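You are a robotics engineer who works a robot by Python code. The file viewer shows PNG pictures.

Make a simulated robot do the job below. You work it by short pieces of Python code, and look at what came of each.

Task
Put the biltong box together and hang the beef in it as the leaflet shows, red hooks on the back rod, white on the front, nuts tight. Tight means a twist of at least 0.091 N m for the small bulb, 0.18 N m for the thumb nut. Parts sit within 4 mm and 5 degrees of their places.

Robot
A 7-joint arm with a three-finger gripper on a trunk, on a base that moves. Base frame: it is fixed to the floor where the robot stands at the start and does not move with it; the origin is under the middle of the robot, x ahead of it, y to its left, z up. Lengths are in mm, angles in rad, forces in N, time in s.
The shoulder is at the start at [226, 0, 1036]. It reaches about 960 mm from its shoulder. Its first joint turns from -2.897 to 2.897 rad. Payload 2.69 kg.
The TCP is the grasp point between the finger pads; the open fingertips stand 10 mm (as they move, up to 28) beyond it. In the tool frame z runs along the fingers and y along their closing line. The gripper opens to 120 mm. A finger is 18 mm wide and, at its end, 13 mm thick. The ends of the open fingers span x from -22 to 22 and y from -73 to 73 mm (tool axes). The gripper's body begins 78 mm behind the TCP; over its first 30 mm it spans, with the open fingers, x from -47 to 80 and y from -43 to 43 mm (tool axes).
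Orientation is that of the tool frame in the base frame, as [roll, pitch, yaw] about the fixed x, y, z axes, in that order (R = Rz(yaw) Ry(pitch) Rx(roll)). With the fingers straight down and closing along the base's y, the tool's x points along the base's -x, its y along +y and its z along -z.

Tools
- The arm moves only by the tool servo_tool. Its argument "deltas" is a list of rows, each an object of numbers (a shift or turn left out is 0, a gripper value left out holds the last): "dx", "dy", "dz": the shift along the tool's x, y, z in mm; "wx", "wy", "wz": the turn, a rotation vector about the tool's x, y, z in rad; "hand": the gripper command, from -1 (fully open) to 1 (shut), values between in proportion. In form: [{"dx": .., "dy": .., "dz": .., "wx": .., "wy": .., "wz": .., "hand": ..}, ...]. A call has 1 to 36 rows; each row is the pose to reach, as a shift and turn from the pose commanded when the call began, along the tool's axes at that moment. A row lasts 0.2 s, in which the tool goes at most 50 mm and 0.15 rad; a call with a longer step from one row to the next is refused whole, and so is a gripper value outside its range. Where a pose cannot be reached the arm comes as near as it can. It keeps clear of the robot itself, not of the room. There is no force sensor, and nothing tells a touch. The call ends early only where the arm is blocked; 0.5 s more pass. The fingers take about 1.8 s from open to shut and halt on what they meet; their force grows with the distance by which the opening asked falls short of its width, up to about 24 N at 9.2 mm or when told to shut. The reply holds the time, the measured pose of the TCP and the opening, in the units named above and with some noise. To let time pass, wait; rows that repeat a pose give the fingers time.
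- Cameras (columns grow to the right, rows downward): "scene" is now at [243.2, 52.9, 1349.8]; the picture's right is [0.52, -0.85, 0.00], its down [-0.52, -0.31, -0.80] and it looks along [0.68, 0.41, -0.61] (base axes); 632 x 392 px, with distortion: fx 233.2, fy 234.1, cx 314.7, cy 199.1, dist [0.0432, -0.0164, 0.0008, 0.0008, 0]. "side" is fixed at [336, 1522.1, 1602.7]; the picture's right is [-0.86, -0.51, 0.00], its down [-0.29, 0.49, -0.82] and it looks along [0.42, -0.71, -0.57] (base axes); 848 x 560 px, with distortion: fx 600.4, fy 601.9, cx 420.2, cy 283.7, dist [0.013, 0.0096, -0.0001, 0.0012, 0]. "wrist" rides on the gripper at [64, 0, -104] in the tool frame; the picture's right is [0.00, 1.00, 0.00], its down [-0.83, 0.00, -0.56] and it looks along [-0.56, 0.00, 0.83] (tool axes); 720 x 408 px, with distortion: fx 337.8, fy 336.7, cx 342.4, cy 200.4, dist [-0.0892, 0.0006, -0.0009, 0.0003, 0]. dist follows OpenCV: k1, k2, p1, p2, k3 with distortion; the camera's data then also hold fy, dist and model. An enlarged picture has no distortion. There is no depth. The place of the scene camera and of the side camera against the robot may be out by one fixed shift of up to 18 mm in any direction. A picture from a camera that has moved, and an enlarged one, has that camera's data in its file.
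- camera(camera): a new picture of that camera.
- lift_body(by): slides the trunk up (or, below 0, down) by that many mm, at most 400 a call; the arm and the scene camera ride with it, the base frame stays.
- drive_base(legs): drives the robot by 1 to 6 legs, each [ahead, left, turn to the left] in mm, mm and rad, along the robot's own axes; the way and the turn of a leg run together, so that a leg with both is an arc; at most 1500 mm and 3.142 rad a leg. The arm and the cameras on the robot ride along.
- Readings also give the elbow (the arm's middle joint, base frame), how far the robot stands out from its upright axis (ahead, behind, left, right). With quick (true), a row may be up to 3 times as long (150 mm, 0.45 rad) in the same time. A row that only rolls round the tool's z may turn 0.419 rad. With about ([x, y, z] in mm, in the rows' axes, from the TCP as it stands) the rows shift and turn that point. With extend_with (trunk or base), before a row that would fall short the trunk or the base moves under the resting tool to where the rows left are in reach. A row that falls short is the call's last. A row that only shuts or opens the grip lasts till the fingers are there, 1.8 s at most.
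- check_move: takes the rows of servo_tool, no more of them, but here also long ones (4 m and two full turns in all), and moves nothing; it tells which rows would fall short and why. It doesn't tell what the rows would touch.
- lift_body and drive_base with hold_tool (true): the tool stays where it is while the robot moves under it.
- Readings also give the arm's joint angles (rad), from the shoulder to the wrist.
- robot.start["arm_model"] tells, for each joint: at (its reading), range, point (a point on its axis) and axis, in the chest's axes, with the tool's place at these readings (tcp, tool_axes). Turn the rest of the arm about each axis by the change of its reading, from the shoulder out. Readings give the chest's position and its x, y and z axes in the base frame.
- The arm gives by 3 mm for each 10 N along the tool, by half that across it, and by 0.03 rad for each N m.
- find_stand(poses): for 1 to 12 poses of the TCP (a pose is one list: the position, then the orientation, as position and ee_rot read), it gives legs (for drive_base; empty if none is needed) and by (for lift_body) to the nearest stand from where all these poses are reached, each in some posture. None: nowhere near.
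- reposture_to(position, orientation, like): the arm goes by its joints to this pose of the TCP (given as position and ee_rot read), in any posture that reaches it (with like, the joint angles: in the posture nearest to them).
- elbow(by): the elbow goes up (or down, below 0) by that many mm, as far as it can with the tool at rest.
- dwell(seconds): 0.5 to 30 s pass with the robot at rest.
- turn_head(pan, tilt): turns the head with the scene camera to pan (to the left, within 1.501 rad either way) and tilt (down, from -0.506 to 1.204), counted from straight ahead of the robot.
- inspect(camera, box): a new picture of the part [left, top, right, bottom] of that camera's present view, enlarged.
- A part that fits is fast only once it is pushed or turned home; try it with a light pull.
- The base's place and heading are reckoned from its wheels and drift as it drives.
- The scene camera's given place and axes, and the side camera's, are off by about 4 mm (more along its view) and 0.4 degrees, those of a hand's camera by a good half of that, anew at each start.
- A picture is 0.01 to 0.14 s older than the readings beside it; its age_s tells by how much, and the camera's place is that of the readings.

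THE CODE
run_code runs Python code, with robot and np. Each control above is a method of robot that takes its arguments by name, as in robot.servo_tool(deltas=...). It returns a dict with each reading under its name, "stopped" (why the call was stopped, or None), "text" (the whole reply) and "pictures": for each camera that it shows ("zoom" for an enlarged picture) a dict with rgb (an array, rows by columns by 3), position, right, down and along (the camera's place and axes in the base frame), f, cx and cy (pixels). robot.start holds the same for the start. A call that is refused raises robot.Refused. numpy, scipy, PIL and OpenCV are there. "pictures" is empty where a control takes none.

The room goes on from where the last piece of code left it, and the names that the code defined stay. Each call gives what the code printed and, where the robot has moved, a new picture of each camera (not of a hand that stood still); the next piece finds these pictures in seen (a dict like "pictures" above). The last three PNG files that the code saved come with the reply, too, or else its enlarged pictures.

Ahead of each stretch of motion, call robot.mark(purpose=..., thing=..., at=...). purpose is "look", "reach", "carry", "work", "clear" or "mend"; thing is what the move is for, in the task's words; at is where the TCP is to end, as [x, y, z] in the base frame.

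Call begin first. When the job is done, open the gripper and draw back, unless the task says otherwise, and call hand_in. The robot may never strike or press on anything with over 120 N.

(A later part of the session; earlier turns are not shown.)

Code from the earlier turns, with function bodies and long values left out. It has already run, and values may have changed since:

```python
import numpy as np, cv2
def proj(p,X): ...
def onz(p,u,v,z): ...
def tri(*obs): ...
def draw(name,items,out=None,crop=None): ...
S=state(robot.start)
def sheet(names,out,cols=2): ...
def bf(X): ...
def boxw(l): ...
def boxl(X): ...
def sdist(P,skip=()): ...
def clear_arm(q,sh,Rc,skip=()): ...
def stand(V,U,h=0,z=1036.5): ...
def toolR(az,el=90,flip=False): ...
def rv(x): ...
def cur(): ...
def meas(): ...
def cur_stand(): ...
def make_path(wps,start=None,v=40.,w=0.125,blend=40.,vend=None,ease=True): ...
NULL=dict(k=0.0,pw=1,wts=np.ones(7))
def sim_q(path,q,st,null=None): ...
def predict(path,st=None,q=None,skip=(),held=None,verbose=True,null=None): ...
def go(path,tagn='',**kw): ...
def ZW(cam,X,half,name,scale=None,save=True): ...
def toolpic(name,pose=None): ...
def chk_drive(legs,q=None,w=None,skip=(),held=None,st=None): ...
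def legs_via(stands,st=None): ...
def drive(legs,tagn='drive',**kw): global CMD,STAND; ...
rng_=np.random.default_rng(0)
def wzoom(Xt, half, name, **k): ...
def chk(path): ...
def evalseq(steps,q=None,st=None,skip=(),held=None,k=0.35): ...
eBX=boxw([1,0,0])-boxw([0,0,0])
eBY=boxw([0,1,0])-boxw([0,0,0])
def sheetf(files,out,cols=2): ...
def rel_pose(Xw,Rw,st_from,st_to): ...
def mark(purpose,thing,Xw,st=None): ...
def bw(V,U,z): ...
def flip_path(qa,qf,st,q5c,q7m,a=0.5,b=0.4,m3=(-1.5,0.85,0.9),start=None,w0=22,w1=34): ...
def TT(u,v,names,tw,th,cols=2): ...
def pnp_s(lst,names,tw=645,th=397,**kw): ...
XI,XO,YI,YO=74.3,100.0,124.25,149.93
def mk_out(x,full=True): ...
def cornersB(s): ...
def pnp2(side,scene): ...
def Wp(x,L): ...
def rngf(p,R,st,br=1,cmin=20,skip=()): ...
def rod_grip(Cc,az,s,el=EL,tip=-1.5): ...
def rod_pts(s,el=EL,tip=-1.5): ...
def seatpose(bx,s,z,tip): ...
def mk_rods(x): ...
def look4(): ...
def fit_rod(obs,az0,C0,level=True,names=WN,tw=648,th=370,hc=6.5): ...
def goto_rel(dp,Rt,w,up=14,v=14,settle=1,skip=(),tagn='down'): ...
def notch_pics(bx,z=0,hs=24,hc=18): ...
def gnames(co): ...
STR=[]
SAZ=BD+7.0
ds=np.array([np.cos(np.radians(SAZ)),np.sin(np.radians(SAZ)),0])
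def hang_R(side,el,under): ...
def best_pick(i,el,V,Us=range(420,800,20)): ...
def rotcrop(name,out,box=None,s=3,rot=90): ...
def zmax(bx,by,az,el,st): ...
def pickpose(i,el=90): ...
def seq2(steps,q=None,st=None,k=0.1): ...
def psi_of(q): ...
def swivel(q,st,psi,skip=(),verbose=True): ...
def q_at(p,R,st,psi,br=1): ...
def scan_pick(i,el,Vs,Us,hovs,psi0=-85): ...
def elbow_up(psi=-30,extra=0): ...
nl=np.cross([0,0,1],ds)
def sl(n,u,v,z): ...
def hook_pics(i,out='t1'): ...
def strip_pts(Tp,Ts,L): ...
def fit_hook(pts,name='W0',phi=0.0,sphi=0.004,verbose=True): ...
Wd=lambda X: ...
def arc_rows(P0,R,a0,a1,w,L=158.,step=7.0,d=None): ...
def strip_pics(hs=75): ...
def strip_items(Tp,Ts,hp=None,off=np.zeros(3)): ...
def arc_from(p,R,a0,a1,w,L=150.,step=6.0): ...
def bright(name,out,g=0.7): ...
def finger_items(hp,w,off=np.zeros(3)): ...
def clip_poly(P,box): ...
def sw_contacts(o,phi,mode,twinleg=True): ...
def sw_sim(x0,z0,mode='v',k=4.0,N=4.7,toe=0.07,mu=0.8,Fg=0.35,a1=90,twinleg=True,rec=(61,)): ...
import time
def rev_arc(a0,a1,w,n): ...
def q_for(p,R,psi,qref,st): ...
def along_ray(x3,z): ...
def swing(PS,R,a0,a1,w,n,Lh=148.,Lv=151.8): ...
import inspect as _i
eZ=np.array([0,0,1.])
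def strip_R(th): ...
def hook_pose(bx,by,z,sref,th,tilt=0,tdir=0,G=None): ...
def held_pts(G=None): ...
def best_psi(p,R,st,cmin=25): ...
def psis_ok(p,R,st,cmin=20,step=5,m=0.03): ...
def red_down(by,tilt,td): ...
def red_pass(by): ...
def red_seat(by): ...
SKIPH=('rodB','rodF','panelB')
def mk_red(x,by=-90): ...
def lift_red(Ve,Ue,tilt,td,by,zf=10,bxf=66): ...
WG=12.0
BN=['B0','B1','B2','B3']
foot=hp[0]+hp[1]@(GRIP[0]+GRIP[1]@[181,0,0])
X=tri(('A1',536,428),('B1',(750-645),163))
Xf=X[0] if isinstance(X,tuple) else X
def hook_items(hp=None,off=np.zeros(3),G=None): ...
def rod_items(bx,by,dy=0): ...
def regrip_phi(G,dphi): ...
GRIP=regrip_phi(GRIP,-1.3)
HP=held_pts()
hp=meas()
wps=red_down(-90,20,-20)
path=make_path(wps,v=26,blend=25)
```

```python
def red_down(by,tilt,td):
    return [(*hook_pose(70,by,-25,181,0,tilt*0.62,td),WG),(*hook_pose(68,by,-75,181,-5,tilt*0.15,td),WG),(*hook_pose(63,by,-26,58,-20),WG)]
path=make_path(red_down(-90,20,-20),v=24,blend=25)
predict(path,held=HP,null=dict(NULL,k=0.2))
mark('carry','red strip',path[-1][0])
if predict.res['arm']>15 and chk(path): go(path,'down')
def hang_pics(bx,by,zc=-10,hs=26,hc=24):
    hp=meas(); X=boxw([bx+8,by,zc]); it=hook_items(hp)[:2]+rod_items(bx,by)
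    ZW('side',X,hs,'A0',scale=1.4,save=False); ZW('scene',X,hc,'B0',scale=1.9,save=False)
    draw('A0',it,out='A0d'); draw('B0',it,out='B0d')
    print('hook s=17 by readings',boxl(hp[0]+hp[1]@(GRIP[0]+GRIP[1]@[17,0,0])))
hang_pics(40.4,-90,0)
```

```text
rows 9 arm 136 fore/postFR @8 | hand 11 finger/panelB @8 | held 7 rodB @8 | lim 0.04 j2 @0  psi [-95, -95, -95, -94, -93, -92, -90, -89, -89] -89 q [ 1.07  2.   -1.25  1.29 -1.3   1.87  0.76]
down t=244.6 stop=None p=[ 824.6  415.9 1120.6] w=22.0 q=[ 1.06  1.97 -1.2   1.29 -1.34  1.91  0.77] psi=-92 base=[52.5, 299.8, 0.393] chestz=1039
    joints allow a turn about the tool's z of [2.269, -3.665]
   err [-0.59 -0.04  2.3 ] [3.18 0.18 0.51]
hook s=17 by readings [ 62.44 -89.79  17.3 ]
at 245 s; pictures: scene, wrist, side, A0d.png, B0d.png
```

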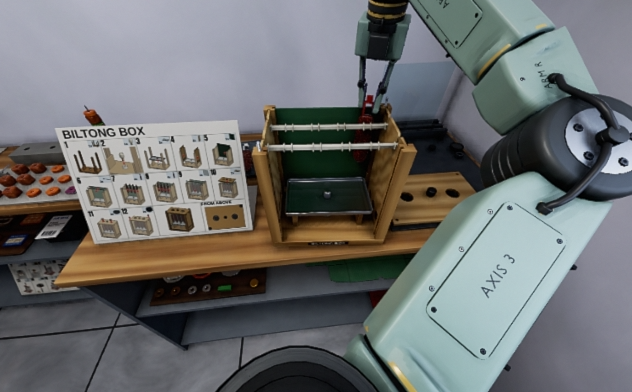

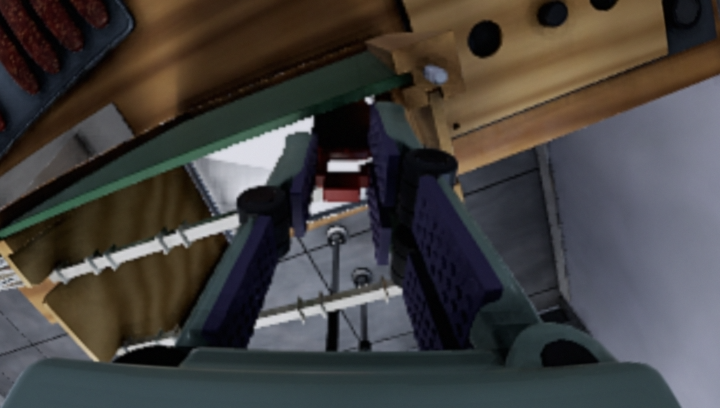

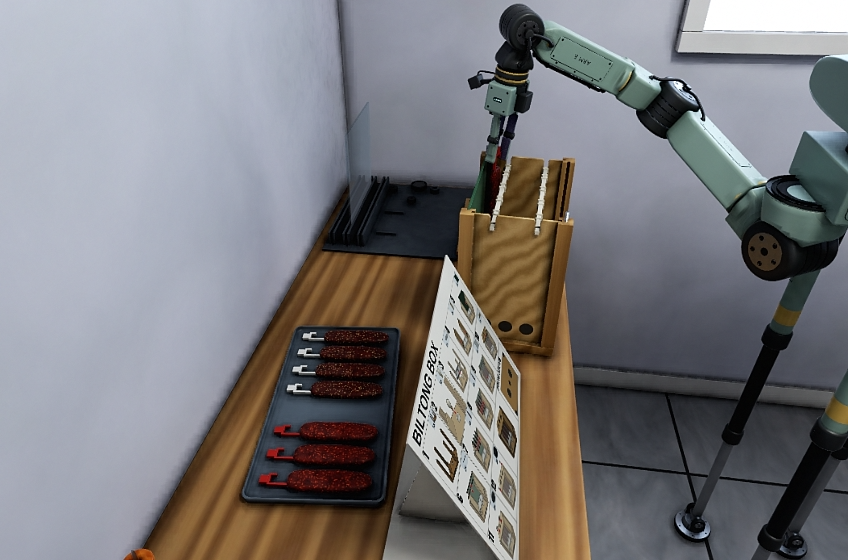

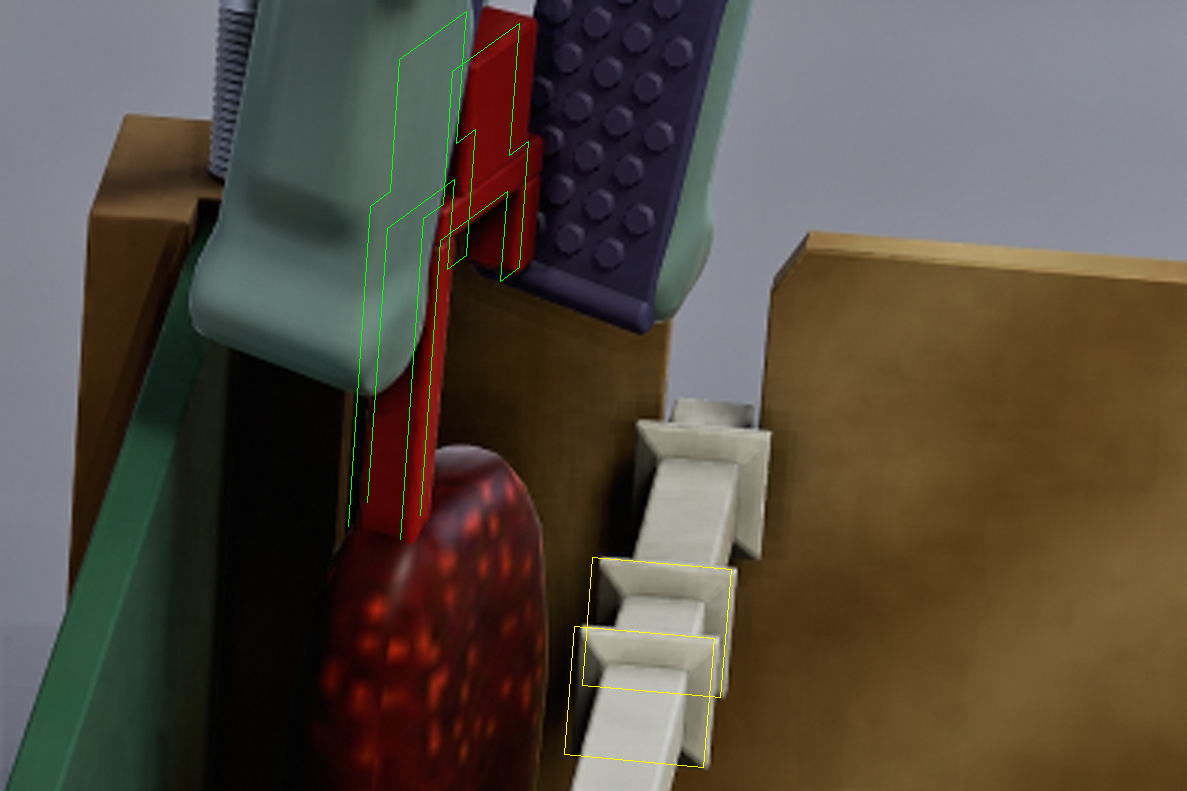

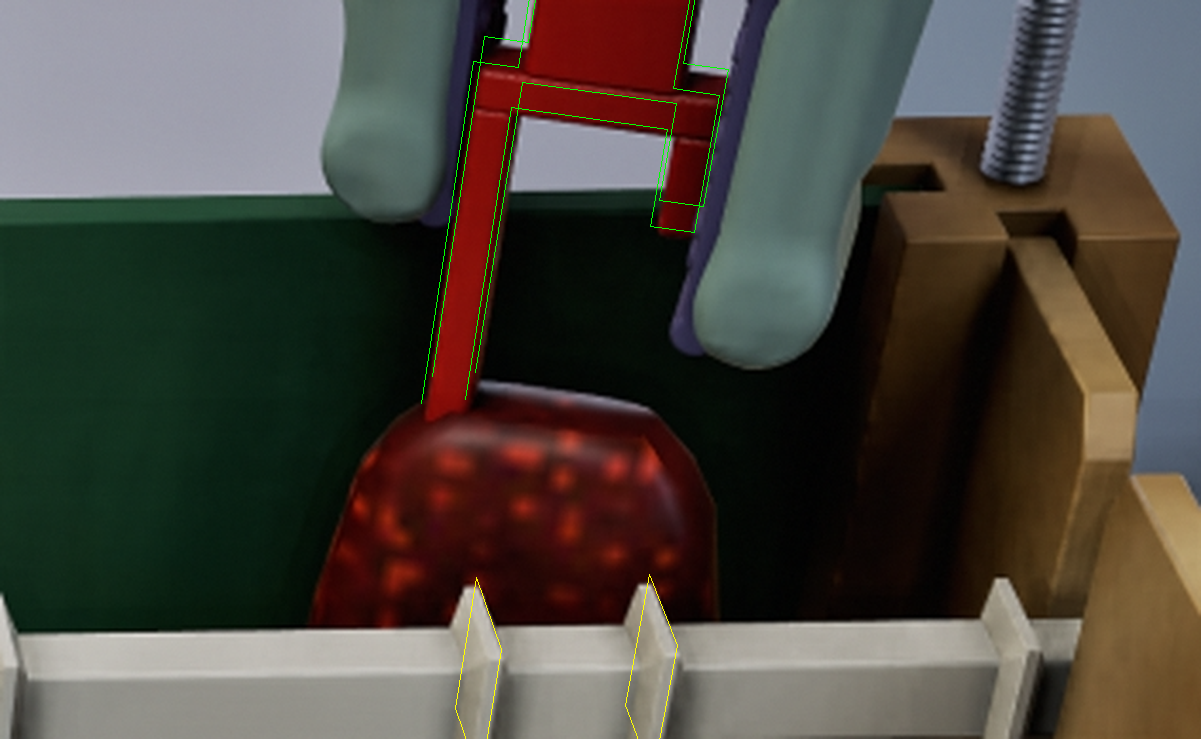

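```python
def shift3(X,obs):
    "obs: (picture, du, dv) real minus drawn; returns the box-axes offset"
    A=[];b=[]
    for n,du,dv in obs:
        u0=proj(n,X)[0]; J=np.array([proj(n,X+e)[0]-u0 for e in (eBX,eBY,eZ)]).T; A+=list(J); b+=[du,dv]
    d=np.linalg.lstsq(np.array(A),np.array(b),rcond=None)[0]; print('  offset',d.round(2),'res',(np.array(A)@d-b).round(1)); return d
def hook_at(pose,s=17,G=None): G=G or GRIP; return pose[0]+pose[1]@(G[0]+G[1]@[s,0,0])
def bvec(d): return d[0]*eBX+d[1]*eBY+d[2]*eZ
hp=meas(); Xh=hook_at(hp); d=shift3(Xh,[('A0',14,-3),('B0',4,6)])
OFF=Xh+bvec(d)-hook_at(cur()); print('true hook',boxl(Xh+bvec(d)),'true-cmd',boxl(boxw([0,0,0])+OFF))
RODX={1:40.1,-1:-40.4}
def red_pass(by,off,sr=38.0):
    P=[hook_pose(57.5,by+8.3,-26,sr,-22),hook_pose(55,by+7.3,-26,sr,-36),hook_pose(52,by+5.8,-26,sr,-50),hook_pose(48,by+3,-26,sr,-70),hook_pose(44,by,-26,sr,-90),hook_pose(RODX[1]+0.3,by,-26,sr,-90)]
    return [(p_-off,R_,WG) for p_,R_ in P]
path=make_path(red_pass(-90,OFF),v=11,blend=2)
predict(path,skip=SKIPH,null=dict(NULL,k=0.2))
for p_,R_,w_ in path: print(boxl(hook_at((p_+OFF,R_),38)).round(1),end=' ')
```

```text
offset [-1.33 -0.13  0.18] res [ 0.4  1.8  0.6 -1.5]
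true hook [ 61.12 -89.92  17.48] true-cmd [-1.88  0.08  2.48]
  rows 14 arm 125 fore/postFR @2 | hand 11 finger/postBR @0  | lim 0.09 j2 @12  psi [-91, -89, -86, -83, -81, -80, -79] -79 q [ 1.1   2.07 -1.37  1.38 -1.23  1.88  2.  ]
[ 60.1 -87.7  -9.6] [ 58.7 -84.3 -18.8] [ 57.1 -81.8 -26. ] [ 55.9 -82.3 -26. ] [ 54.6 -82.9 -26. ] [ 53.1 -83.6 -26. ] [ 51.7 -84.4 -26. ] [ 50.3 -85.3 -26. ] [ 48.9 -86.3 -26. ] [ 47.5 -87.3 -26. ] [ 46.2 -88.3 -26. ] [ 45.  -89.2 -26. ] [ 44.  -89.9 -26. ] [ 40.4 -90.  -26. ]
at 245 s; pictures: none, as the robot has not moved
```

```python
def red_pass(by,off,sr=38.0):
    P=[hook_pose(58,by+3.5,-26,53,-21),hook_pose(57,by+8.3,-26,sr,-22),hook_pose(54.5,by+7.3,-26,sr,-36),hook_pose(51.5,by+5.8,-26,sr,-50),hook_pose(48,by+3,-26,sr,-70),hook_pose(44,by,-26,sr,-90),hook_pose(RODX[1]+0.8,by,-26,sr,-90)]
    return [(p_-off,R_,WG) for p_,R_ in P]
path=make_path(red_pass(-90,OFF),v=11,blend=2)
mark('carry','red strip',path[-1][0])
if chk(path): go(path,'pass')
hang_pics(40.1,-90,-15,22,22)
wzoom(np.array([-6,0,24.]),80,'W0',scale=1.4)
```

```text
pass t=247.9 stop=None p=[ 802.2  406.6 1098.6] w=22.0 q=[ 1.09  2.05 -1.33  1.37 -1.26  1.91  2.01] psi=-82 base=[52.4, 299.8, 0.393] chestz=1039
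    joints allow a turn about the tool's z of [1.047, -4.887]
   err [-0.49  0.6   2.78] [ 1.89 -1.67  1.11]
hook s=17 by readings [ 42.54 -89.33  -4.69]
at 248 s; pictures: scene, wrist, side, A0d.png, B0d.png, W0.png
```

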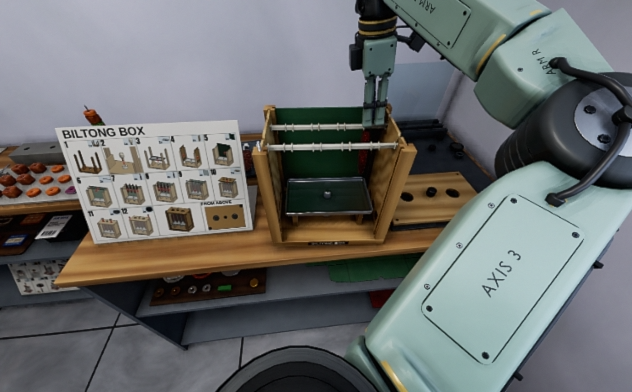

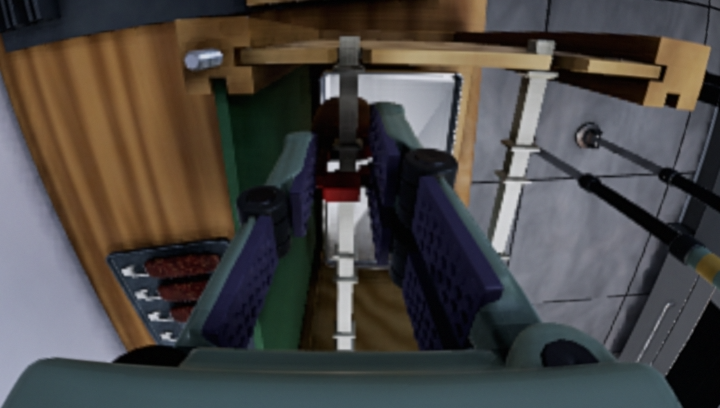

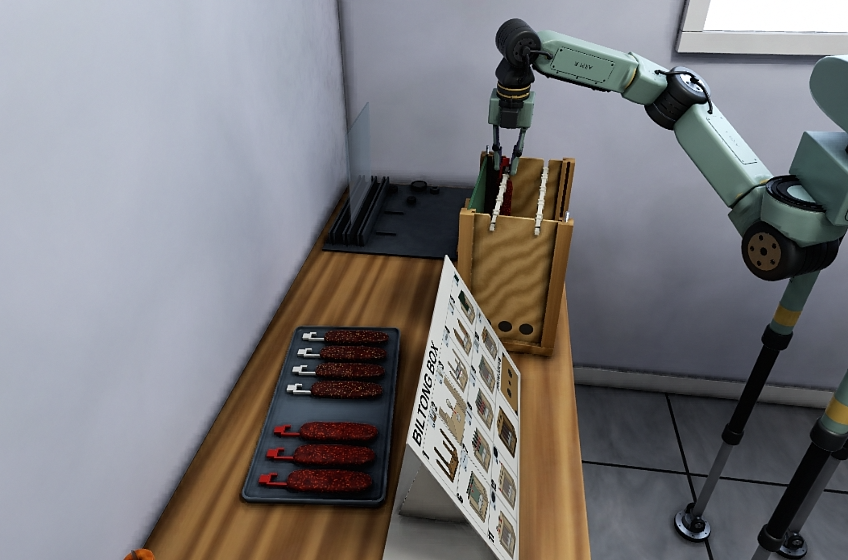

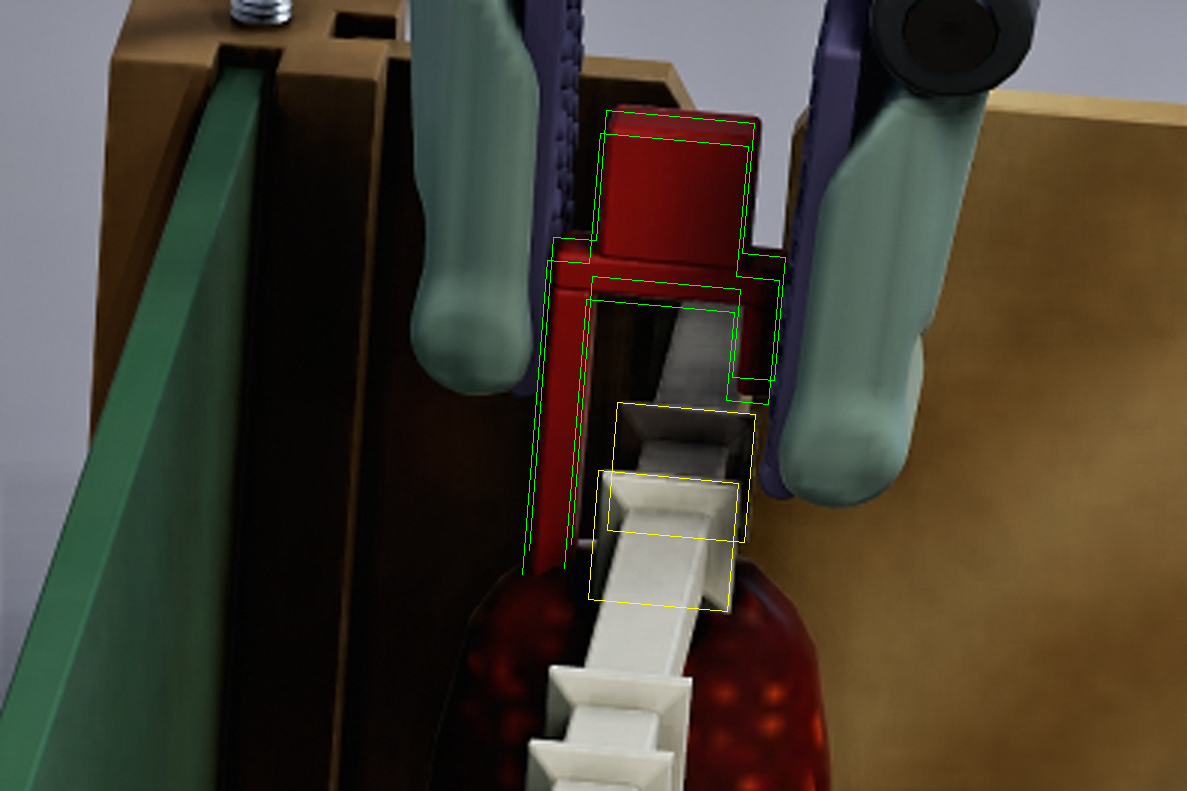

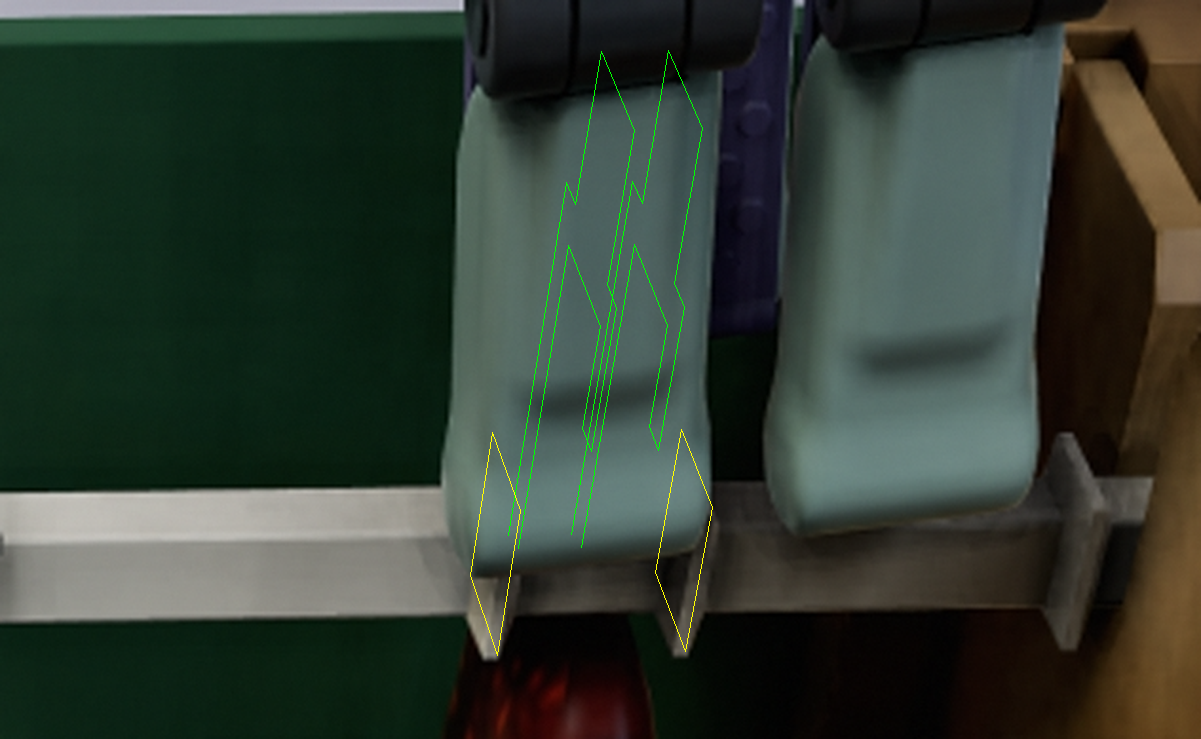

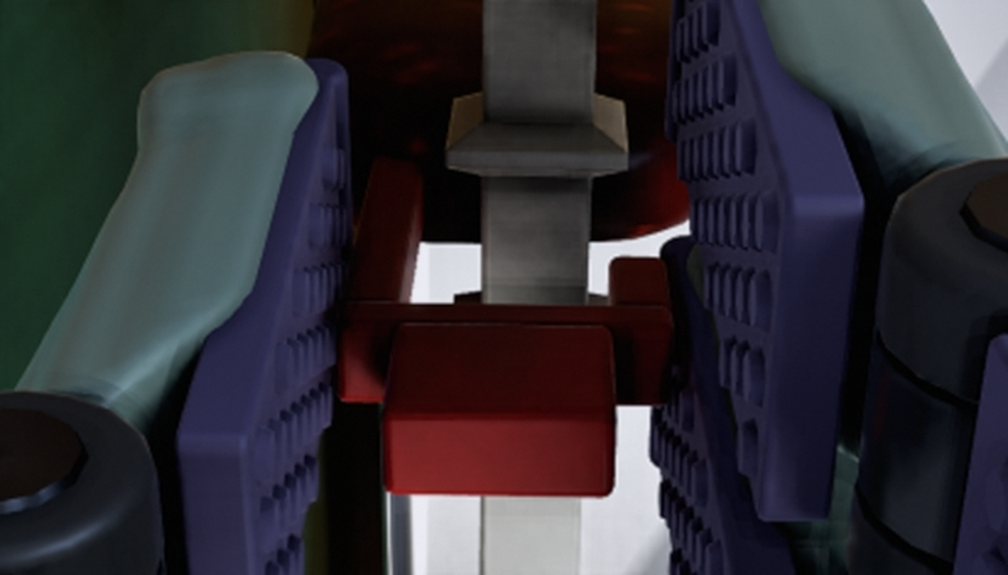

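```python
p,R=cur()
p1_=p-1.4*eBX-0.3*eBY+[0,0,-5]; p2_=p1_+[0,0,-12.9]
path=[(p1_,R,WG),(0.5*(p1_+p2_),R,WG),(p2_,R,WG),(p2_,R,WG)]
mark('carry','red strip',p2_)
go(path,'seat')
ZW('side',boxw([45,-90,-22]),22,'A0',scale=0.76,save=False)
mark('clear','red strip',p2_)
go([(p2_,R,31.0)],'open')
ZW('side',boxw([45,-90,-22]),22,'A1',scale=0.76,save=False); wzoom(np.array([-6,0,24.]),80,'W0',scale=0.9,save=False);ZW('scene',boxw([40,-90,-100]),60,'B0',scale=1.02,save=False); sheet(['A0','A1','W0','B0'],'t1')
```

```text
seat t=248.8 stop=None p=[ 801.5  405.6 1081.9] w=22.0 q=[ 1.1   2.02 -1.34  1.41 -1.27  1.88  2.03] psi=-81 base=[52.4, 299.8, 0.393] chestz=1039
    joints allow a turn about the tool's z of [0.873, -5.061]
   err [0.04 0.33 3.98] [ 2.84 -1.36  1.11]
open t=249.4 stop=None p=[ 801.1  405.4 1081.7] w=30.5 q=[ 1.11  2.02 -1.34  1.42 -1.27  1.88  2.03] psi=-82 base=[52.4, 299.8, 0.393] chestz=1039
    joints allow a turn about the tool's z of [0.873, -5.061]
   err [-0.36  0.13  3.78] [ 3.46 -3.24  1.37]
t1 tile 648 429
at 249 s; pictures: scene, wrist, side, t1.png
```

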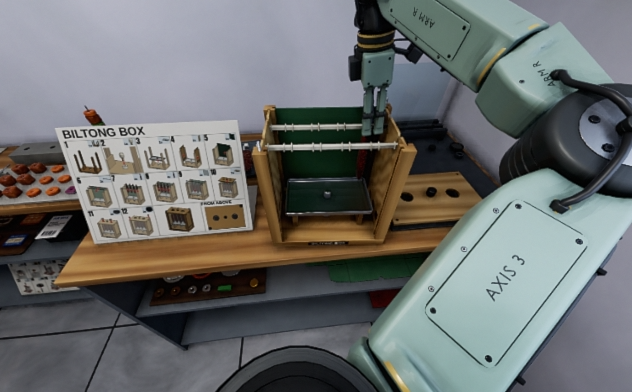

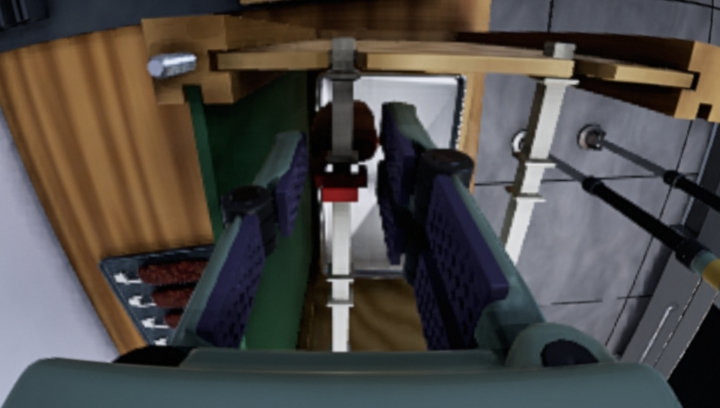

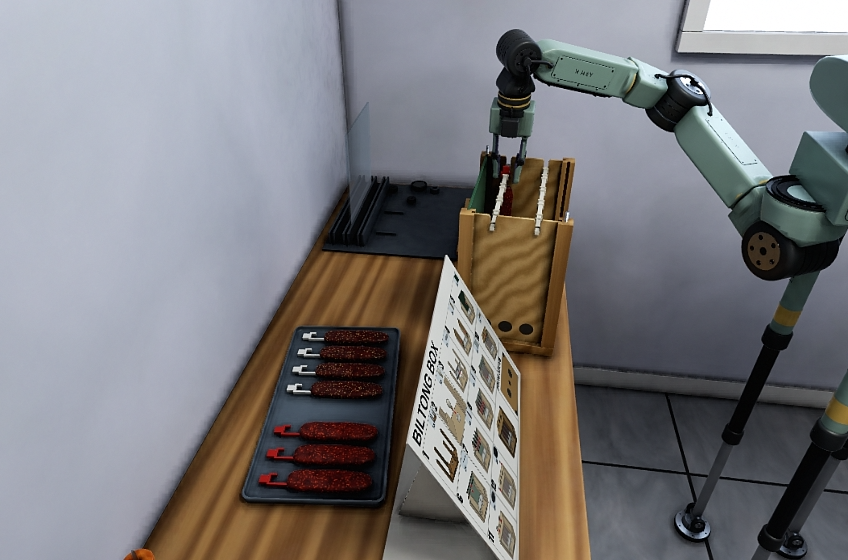

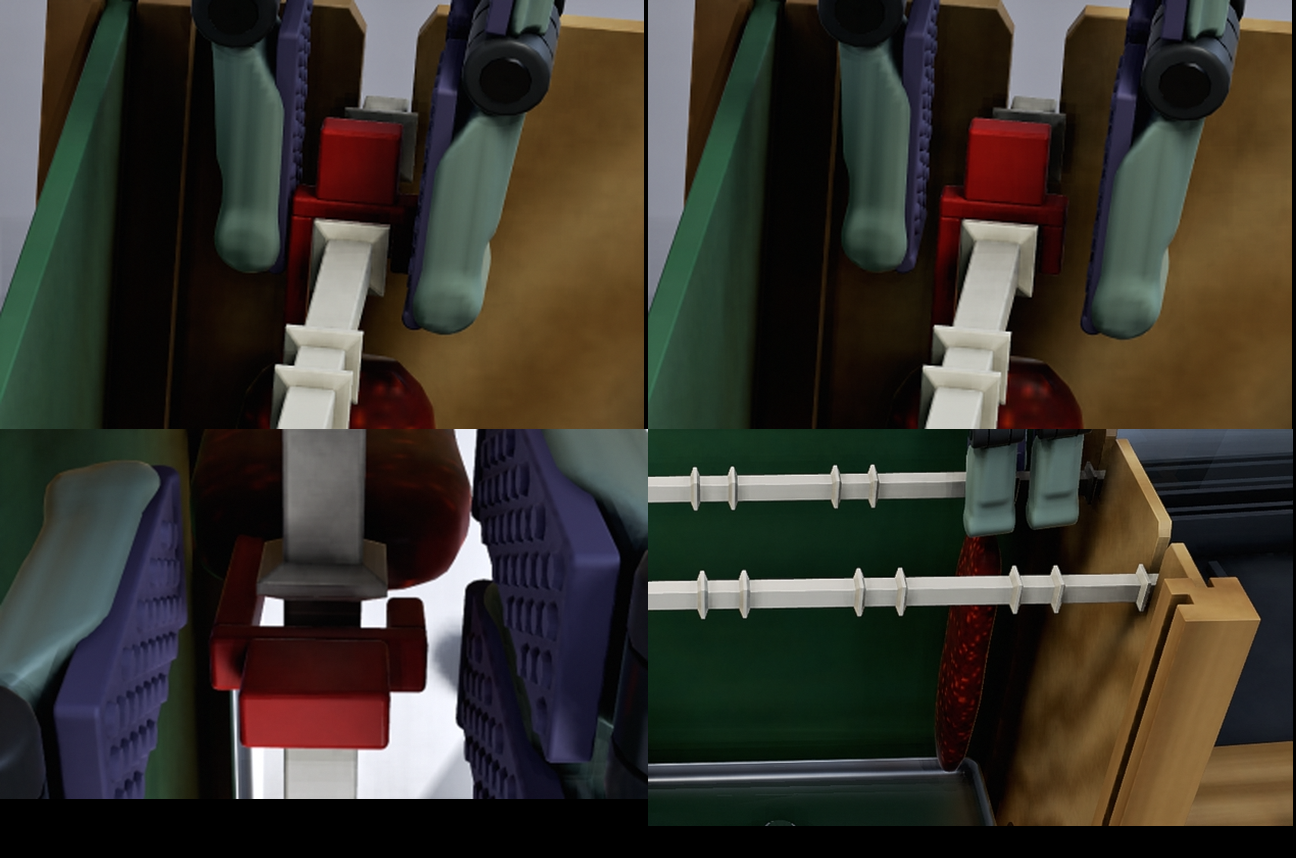

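```python
XP=4.4
G_NOM=(GRIP[0].copy(),GRIP[1].copy())
def ev2(steps,q=None,st=None,k=0.25):
    q=S['q'] if q is None else q; st=st or cur_stand(); held=None; skip=(); tot=dict(rows=0,arm=1e9,hand=1e9,held=1e9,short=0,body=0,lim=1e9); det=[]
    for s in steps:
        if s[0]=='h': held,skip=s[1],s[2]; continue
        if s[0]=='e':
            q,dz=swivel(q,st,s[1],skip,verbose=False); tot['rows']+=5; continue
        if s[0]=='d': tot['rows']+=np.linalg.norm(np.array(s[1][-1][:2])-bf(st[0])[:2])/60
        o=evalseq([s],q=q,st=st,skip=skip,held=held,k=k)
        tot['short']=max(tot['short'],o['short'])
        if o['short']>0.5: return tot
        tot['rows']+=o['rows']; tot['body']+=o['body']
        for a in ('arm','hand','held','lim'): tot[a]=min(tot[a],o[a])
        q,st=o['q'],o['st']
    tot['q']=q; tot['st']=st; return tot
def search2(make,lo,hi,secs=60,need=dict(arm=45,hand=20,held=10),top=3,x0=None,**kw):
    lo=np.array(lo,float); hi=np.array(hi,float); t0=time.time(); res=[]; n=0
    def score(o): return o['rows']+sum(max(0,need[k]-o[k]) for k in need)*1.0+3*o['body']+(1000+o['short'] if o['short']>0.5 else 0)
    while time.time()-t0<secs:
        if n==0 and x0 is not None: x=np.array(x0,float)
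        elif res and time.time()-t0>secs*(0.3 if x0 is None else 0.0): x=np.clip(res[rng_.integers(min(3,len(res)))][1]+(hi-lo)*rng_.normal(size=len(lo))*0.12*(rng_.random(len(lo))<0.6),lo,hi)
        else: x=lo+rng_.random(len(lo))*(hi-lo)
        o=ev2(make(x),**kw); res.append((score(o),x,o)); res.sort(key=lambda a:a[0]); res=res[:10]; n+=1
    for s,x,o in res[:top]: print(n,round(s,1),x.round(),{k:round(float(v),2) for k,v in o.items() if k not in('q','st')})
    return res[0][1]
def pick_steps(i,hov,el=90):
    pp,Rk=pickpose(i,el); sw=swing(pp,Rk,0,90,20.0,8)
    return [('m',[(pp+[0,0,hov],Rk,30)],dict(v=40)),('e',-30),('h',None,('bench',)),('m',[(pp,Rk,30)],dict(v=25)),('m',sw,dict(v=18,blend=5))],sw[-1]
def mk_pick(x,i=5):
    V,U,dV,dU,z,hov=x; st0=cur_stand(); p,R=cur(); stp=stand(V,U,0,st0[0][2]); pp,Rk=pickpose(i)
    pre=rel_pose(bw(V+dV,U+dU,z),Rk,st0,stp); ps,_=pick_steps(i,hov)
    return [('h',None,SKIPH+('panelR','postBR')),('m',[(p+[0,0,45],R,30),(*pre,30)],dict(v=35,blend=25)),('h',None,()),('d',[(V,U)])]+ps
xb=search2(mk_pick,[520,560,480,-250,1140,50],[625,850,680,0,1190,160],secs=100)
seq2(mk_pick(xb),k=0.25)
```

```text
610 75.4 [ 585.  677.  617. -122. 1152.   85.] {'rows': 57.66, 'arm': 27.25, 'hand': 33.62, 'held': 1000000000.0, 'short': 0.0, 'body': 0.0, 'lim': 0.0}
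610 75.5 [ 586.  677.  619. -114. 1158.   74.] {'rows': 58.66, 'arm': 28.12, 'hand': 33.63, 'held': 1000000000.0, 'short': 0.01, 'body': 0.0, 'lim': 0.0}
610 75.7 [ 585.  688.  624.  -90. 1152.   85.] {'rows': 57.81, 'arm': 27.12, 'hand': 33.64, 'held': 1000000000.0, 'short': 0.0, 'body': 0.0, 'lim': 0.0}
  rows 17 arm 91 elbow/postFR @12 | hand 34 finger/studBR @0  | lim 0.00 j6 @13  psi [-81, -82, -83, -84, -85, -86, -86, -82, -74] -74 q [ 0.43  2.12 -1.74  0.42 -1.18  2.01 -0.1 ]
  drive: arm 46 elbow/studFL @3 | hand 75 finger/panelB @0  | base 60 end shoulder [585.12 677.38] -0.0
  rows 8 arm 29 fore/leaf5 @7 | hand 55 hand/wallB @7  | lim 0.06 j2 @0  psi [-74, -74, -75, -75, -76, -77, -78, -78] -78 q [ 0.66  1.8  -1.68  1.06 -1.32  1.59  0.27]
  elbow: psi -78 -> -33  dz 94 clr 29 fore/leaf5 [ 0.46  2.14 -2.44  1.06 -0.6   1.27  0.05]
  rows 5 arm 27 fore/leaf5 @4 | hand 55 hand/wallB @0  | lim 0.07 j2 @0  psi [-39, -44, -48, -52, -55] -55 q [ 0.59  1.89 -2.1   1.1  -1.03  1.28  0.22]
  rows 15 arm 28 elbow/studFL @14 | hand 50 hand/leaf5 @14  | lim 0.22 j2 @10  psi [-58, -63, -67, -70, -73, -75, -77, -79] -79 q [ 1.08  1.91 -1.46  1.68 -1.22  1.64  0.51]
at 249 s; pictures: none, as the robot has not moved
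```

```python
def pick_table(i,Vs,Us,hov=85,psi0=-78,el=90,k=0.2):
    pp,Rk=pickpose(i,el); nl_=dict(k=k,pw=5,wts=np.ones(7))
    for V in Vs:
        row=[]
        for U in Us:
            st=stand(V,U,0,1038.5); q=q_at(pp+[0,0,hov],Rk,st,psi0)
            if q is None: row.append('      --       '); continue
            c0=clear_arm(q,*st,())[0]; q2,dz=swivel(q,st,-30,verbose=False)
            o=sim_q(make_path([(pp,Rk,30)],start=(pp+[0,0,hov],Rk),v=25),q2,st,nl_); c1=clear_arm(o[-1][0],*st,())[0]
            o2=sim_q(swing(pp,Rk,0,90,20.,15),o[-1][0],st,dict(nl_,k=0.25)); c2=min(clear_arm(a[0],*st,())[0] for a in o2[4:])
            row.append('%4.0f%4.0f%4.0f%s  '%(c0,c1,c2,'!' if max(a[1] for a in o+o2)>0.5 else ' '))
        print(V,''.join(row))
for i in (5,6,7):
    Us=[600,660,720,780,840,900]; print('strip',i,Us); pick_table(i,(530,560,590,620),Us)
```

```text
strip 5 [600, 660, 720, 780, 840, 900]
530   18   5  18     19   1  43     16  -7  39         --             --             --       
560   23  27   8     26  25  33     26  19  53     23   9  47     12 -10  37         --       
590   19  35   3     28  32  18     30  33  57     30  29  59     26  17  51     15  -4  39   
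620   15  31  -5     25  32   6     34  30  42     34  32  58     32  34  61     26  19  52   
strip 6 [600, 660, 720, 780, 840, 900]
530   19   8  38     22  10  48     22   7  46     19  -2  42         --             --       
560   19  30  30     27  30  48     28  28  58     28  23  55     24  12  49     17  -6  39   
590   13  34  19     23  32  34     32  32  58     33  33  60     31  31  60     27  18  53   
620   11  25   9     19  32  27     30  29  51     36  31  57     35  31  58     32  34  61   
strip 7 [600, 660, 720, 780, 840, 900]
530   19   9  48     22  13  50     25  14  50     24  11  49     21   2  45         --       
560   14  30  51     23  33  61     29  33  61     31  31  60     29  25  57     25  14  52   
590    8  30  39     17  32  50     28  31  57     34  31  58     34  33  60     31  33  61   
620    8  23  32     14  26  39     24  30  50     35  30  55     38  30  56     36  32  59
at 249 s; pictures: none, as the robot has not moved
```

```python
for x in ([592,735,530,-180,1150,90],[592,735,560,-160,1150,90],[592,735,590,-150,1150,90],[592,735,560,-160,1130,90]):
    print(x); seq2(mk_pick(x)[:5],k=0.25)
```

```text
[592, 735, 530, -180, 1150, 90]
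  rows 17 arm 126 elbow/postFR @14 | hand 26 finger/studBR @11  | lim 0.00 j6 @14  psi [-81, -82, -84, -85, -86, -87, -87, -87, -86] -86 q [ 0.94  2.08 -1.33  1.05 -1.21  2.01  0.13]
  drive: arm 55 elbow/studFL @5 | hand 39 finger/panelB @1  | base 53 end shoulder [592. 735.] -0.0
  rows 9 arm 22 fore/leaf5 @8 | hand 55 hand/wallB @8  | lim 0.04 j6 @0  psi [-85, -84, -84, -84, -83, -83, -83, -83, -83] -83 q [ 0.74  1.76 -1.6   1.03 -1.39  1.64  0.18]
[592, 735, 560, -160, 1150, 90]
  rows 17 arm 109 elbow/postFR @14 | hand 29 finger/studBR @8  | lim 0.00 j6 @14  psi [-81, -82, -84, -85, -86, -86, -87, -86, -84] -84 q [ 0.81  2.09 -1.4   0.91 -1.23  2.01  0.1 ]
  drive: arm 51 elbow/studFL @5 | hand 41 finger/panelB @0  | base 53 end shoulder [592. 735.] -0.0
  rows 8 arm 22 fore/leaf5 @7 | hand 55 hand/wallB @7  | lim 0.04 j6 @0  psi [-84, -84, -83, -83, -83, -83, -83, -83] -83 q [ 0.74  1.76 -1.6   1.03 -1.39  1.64  0.18]
[592, 735, 590, -150, 1150, 90]
  rows 17 arm 96 elbow/postFR @13 | hand 29 finger/studBR @7  | lim 0.00 j6 @13  psi [-81, -82, -83, -85, -86, -86, -87, -85, -82] -82 q [ 0.65  2.1  -1.51  0.7  -1.25  2.01  0.01]
  drive: arm 48 elbow/studFL @4 | hand 56 finger/panelB @0  | base 53 end shoulder [592. 735.] -0.0
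  rows 8 arm 24 fore/leaf5 @7 | hand 55 hand/wallB @7  | lim 0.04 j6 @0  psi [-82, -82, -82, -82, -82, -82, -82, -82] -82 q [ 0.74  1.77 -1.61  1.03 -1.38  1.64  0.18]
[592, 735, 560, -160, 1130, 90]
  rows 17 arm 101 elbow/postFR @16 | hand 27 finger/studBR @9  | lim 0.02 j6 @16  psi [-81, -82, -83, -85, -86, -86, -87, -87, -86] -86 q [ 0.84  2.05 -1.37  0.99 -1.26  1.99  0.14]
  drive: arm 36 elbow/studFL @5 | hand 22 finger/panelB @0  | base 53 end shoulder [592. 735.] -0.0
  rows 8 arm 21 fore/leaf5 @7 | hand 55 hand/wallB @7  | lim 0.06 j6 @0  psi [-85, -85, -84, -84, -84, -84, -84, -84] -84 q [ 0.74  1.76 -1.59  1.03 -1.4   1.65  0.18]
at 249 s; pictures: none, as the robot has not moved
```

```python
NK=dict(k=0.25,pw=5,wts=np.ones(7))
def gom(path,tagn,held=None,skip=(),amin=15,hmin=3):
    predict(path,held=held,skip=skip,null=NK); r=predict.res
    if r['arm']<amin or r.get('hand',99)<hmin or not chk(path): print('NOT RUN',r); return False
    return go(path,tagn)
def to_pick(i,V,U,hov=105,dV=590,dU=-150,z=1165,name='red strip',el=90):
    st0=cur_stand(); p,R=cur(); stp=stand(V,U,0,st0[0][2]); pp,Rk=pickpose(i,el)
    pre=rel_pose(bw(V+dV,U+dU,z),toolR(SAZ,80),st0,stp)
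    path=make_path([(p+[0,0,45],R,30),(*pre,30)],v=35,blend=25)
    mark('clear',name,pre[0])
    if not gom(path,'out',skip=SKIPH+('panelR','panelL')): return False
    L=legs_via([(V,U)]); chk_drive(L)
    if chk_drive.res<20: print('NOT DRIVEN'); return False
    mark('reach',name,pp+[0,0,hov])
    if drive(L).get('stopped'): return False
    if not gom(make_path([(pp+[0,0,hov],Rk,30)],v=40),'hover',amin=20): return False
    elbow_up(-30); return True
ok=to_pick(5,592,735)
def hook_pic(i,half=45):
    hp=meas(); wzoom(hp[1].T@(STR[i]-20*ds-hp[0]),half,'W0',scale=1.7)
hook_pic(5)
```

```text
rows 17 arm 101 elbow/postFR @16 | hand 20 finger/postBR @0  | lim 0.07 j6 @2  psi [-81, -82, -83, -85, -87, -88, -90, -91, -92] -92 q [ 0.81  2.05 -1.27  0.94 -1.35  1.91  0.14]
out t=253.1 stop=None p=[ 865.3  478.3 1168.2] w=30.5 q=[ 0.8   2.03 -1.23  0.93 -1.39  1.93  0.14] psi=-95 base=[52.4, 299.8, 0.393] chestz=1039
    joints allow a turn about the tool's z of [2.793, -3.142]
   err [-0.86  1.25  3.2 ] [ 3.44 -0.88 -0.7 ]
  drive: arm 38 elbow/studFL @5 | hand 71 finger/panelB @0  | base 53 end shoulder [592. 735.] -0.0
drive t=257.5 stop=None p=[ 877.   982.  1167.8] w=30.5 q=[ 0.79  2.03 -1.23  0.93 -1.39  1.93  0.14] psi=-95 base=[67.0, 810.5, 0.39] chestz=1037
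   shoulder [ 591.27  728.43 1037.1 ] heading -0.3
  rows 8 arm 20 fore/leaf5 @7 | hand 55 hand/wallB @7  | lim 0.10 j6 @0  psi [-94, -93, -92, -90, -89, -89, -88, -87] -87 q [ 0.71  1.75 -1.53  1.02 -1.44  1.7   0.19]
NOT RUN {'arm': np.float64(19.827756154460644), 'hand': np.float64(54.91382496069102), 'held': 1000000000.0, 'short': np.float64(0.008789267901912756), 'lim': np.float64(0.10024405753789489)}
at 258 s; pictures: scene, wrist, side, W0.png
```

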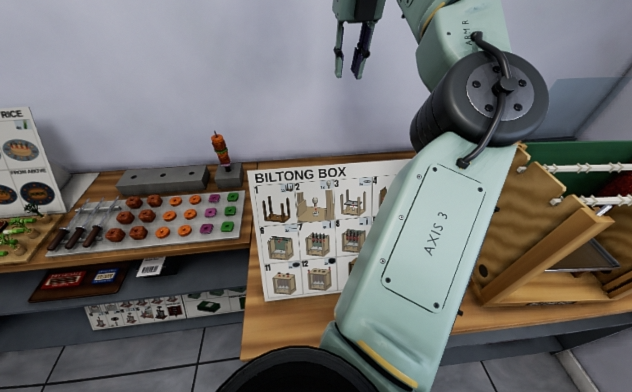

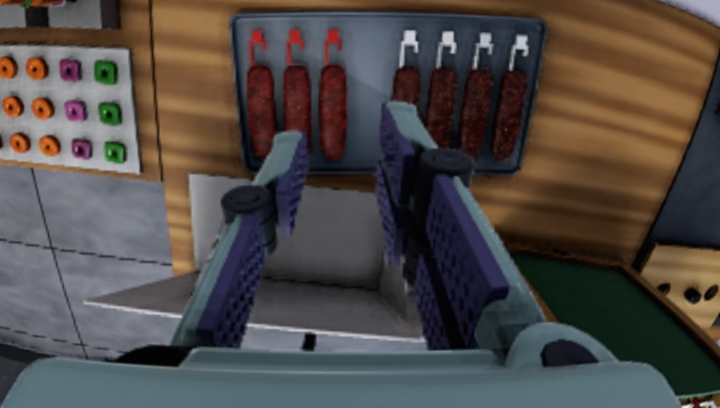

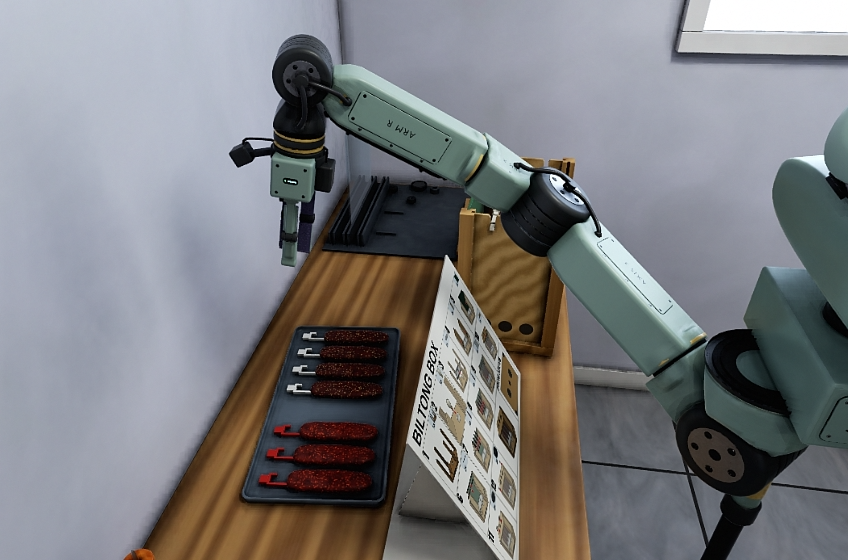

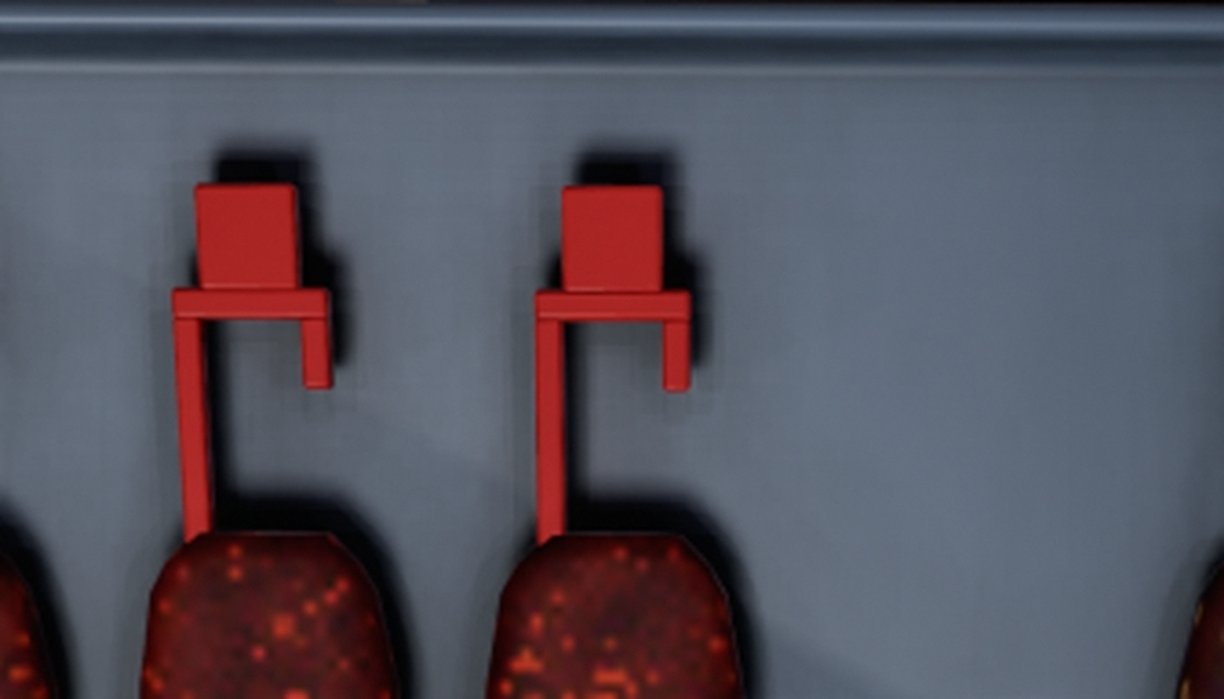

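```python
def hook_from(u,v,s=16.6,name='W0'):
    "world place of the point s=17 of a lying hook, by the hand's readings; (u,v) is the middle of the bar's edge at s"
    hp=meas(); X=onz(toolpic(name,hp),u,v,792.75+1.6); X=X-(17-s)*ds; X[2]=790; return X
X17=hook_from(613,321); pp,Rk=pickpose(5); dd=X17-(STR[5]-17*ds); print('offset along/across',dd@ds,dd@nl)
PP=pp+dd
mark('reach','red strip',PP+[0,0,125])
if gom(make_path([(PP+[0,0,125],Rk,30)],v=40),'hover',amin=25):
    elbow_up(-30)
    hook_pic(5)
```

```text
offset along/across 1.131996899123003 -0.30468770873503953
  rows 8 arm 29 elbow/leaf5 @7 | hand 54 hand/wallB @7  | lim 0.10 j6 @0  psi [-94, -93, -92, -91, -90, -89, -88, -87] -87 q [ 0.7   1.77 -1.51  0.98 -1.43  1.73  0.17]
hover t=259.6 stop=None p=[ 914.8 1019.8  940.8] w=30.5 q=[ 0.7   1.74 -1.45  0.99 -1.49  1.76  0.18] psi=-91 base=[67.0, 810.7, 0.39] chestz=1037
    joints allow a turn about the tool's z of [2.793, -3.142]
   err [-1.2  -1.12  2.8 ] [ 3.86 -3.56  1.16]
  elbow: psi -91 -> -40  dz 108 clr 22 fore/leaf5 [ 0.57  2.14 -2.29  0.99 -0.7   1.39 -0.01]
elbow t=261.2 stop=None p=[ 915.2 1020.   941.3] w=30.5 q=[ 0.59  2.11 -2.22  0.98 -0.76  1.43  0.01] psi=-44 base=[67.0, 810.7, 0.39] chestz=1037
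   arm clearance (np.float64(101.25218895014586), 'wrist/wallB')
at 261 s; pictures: scene, wrist, side, W0.png
```

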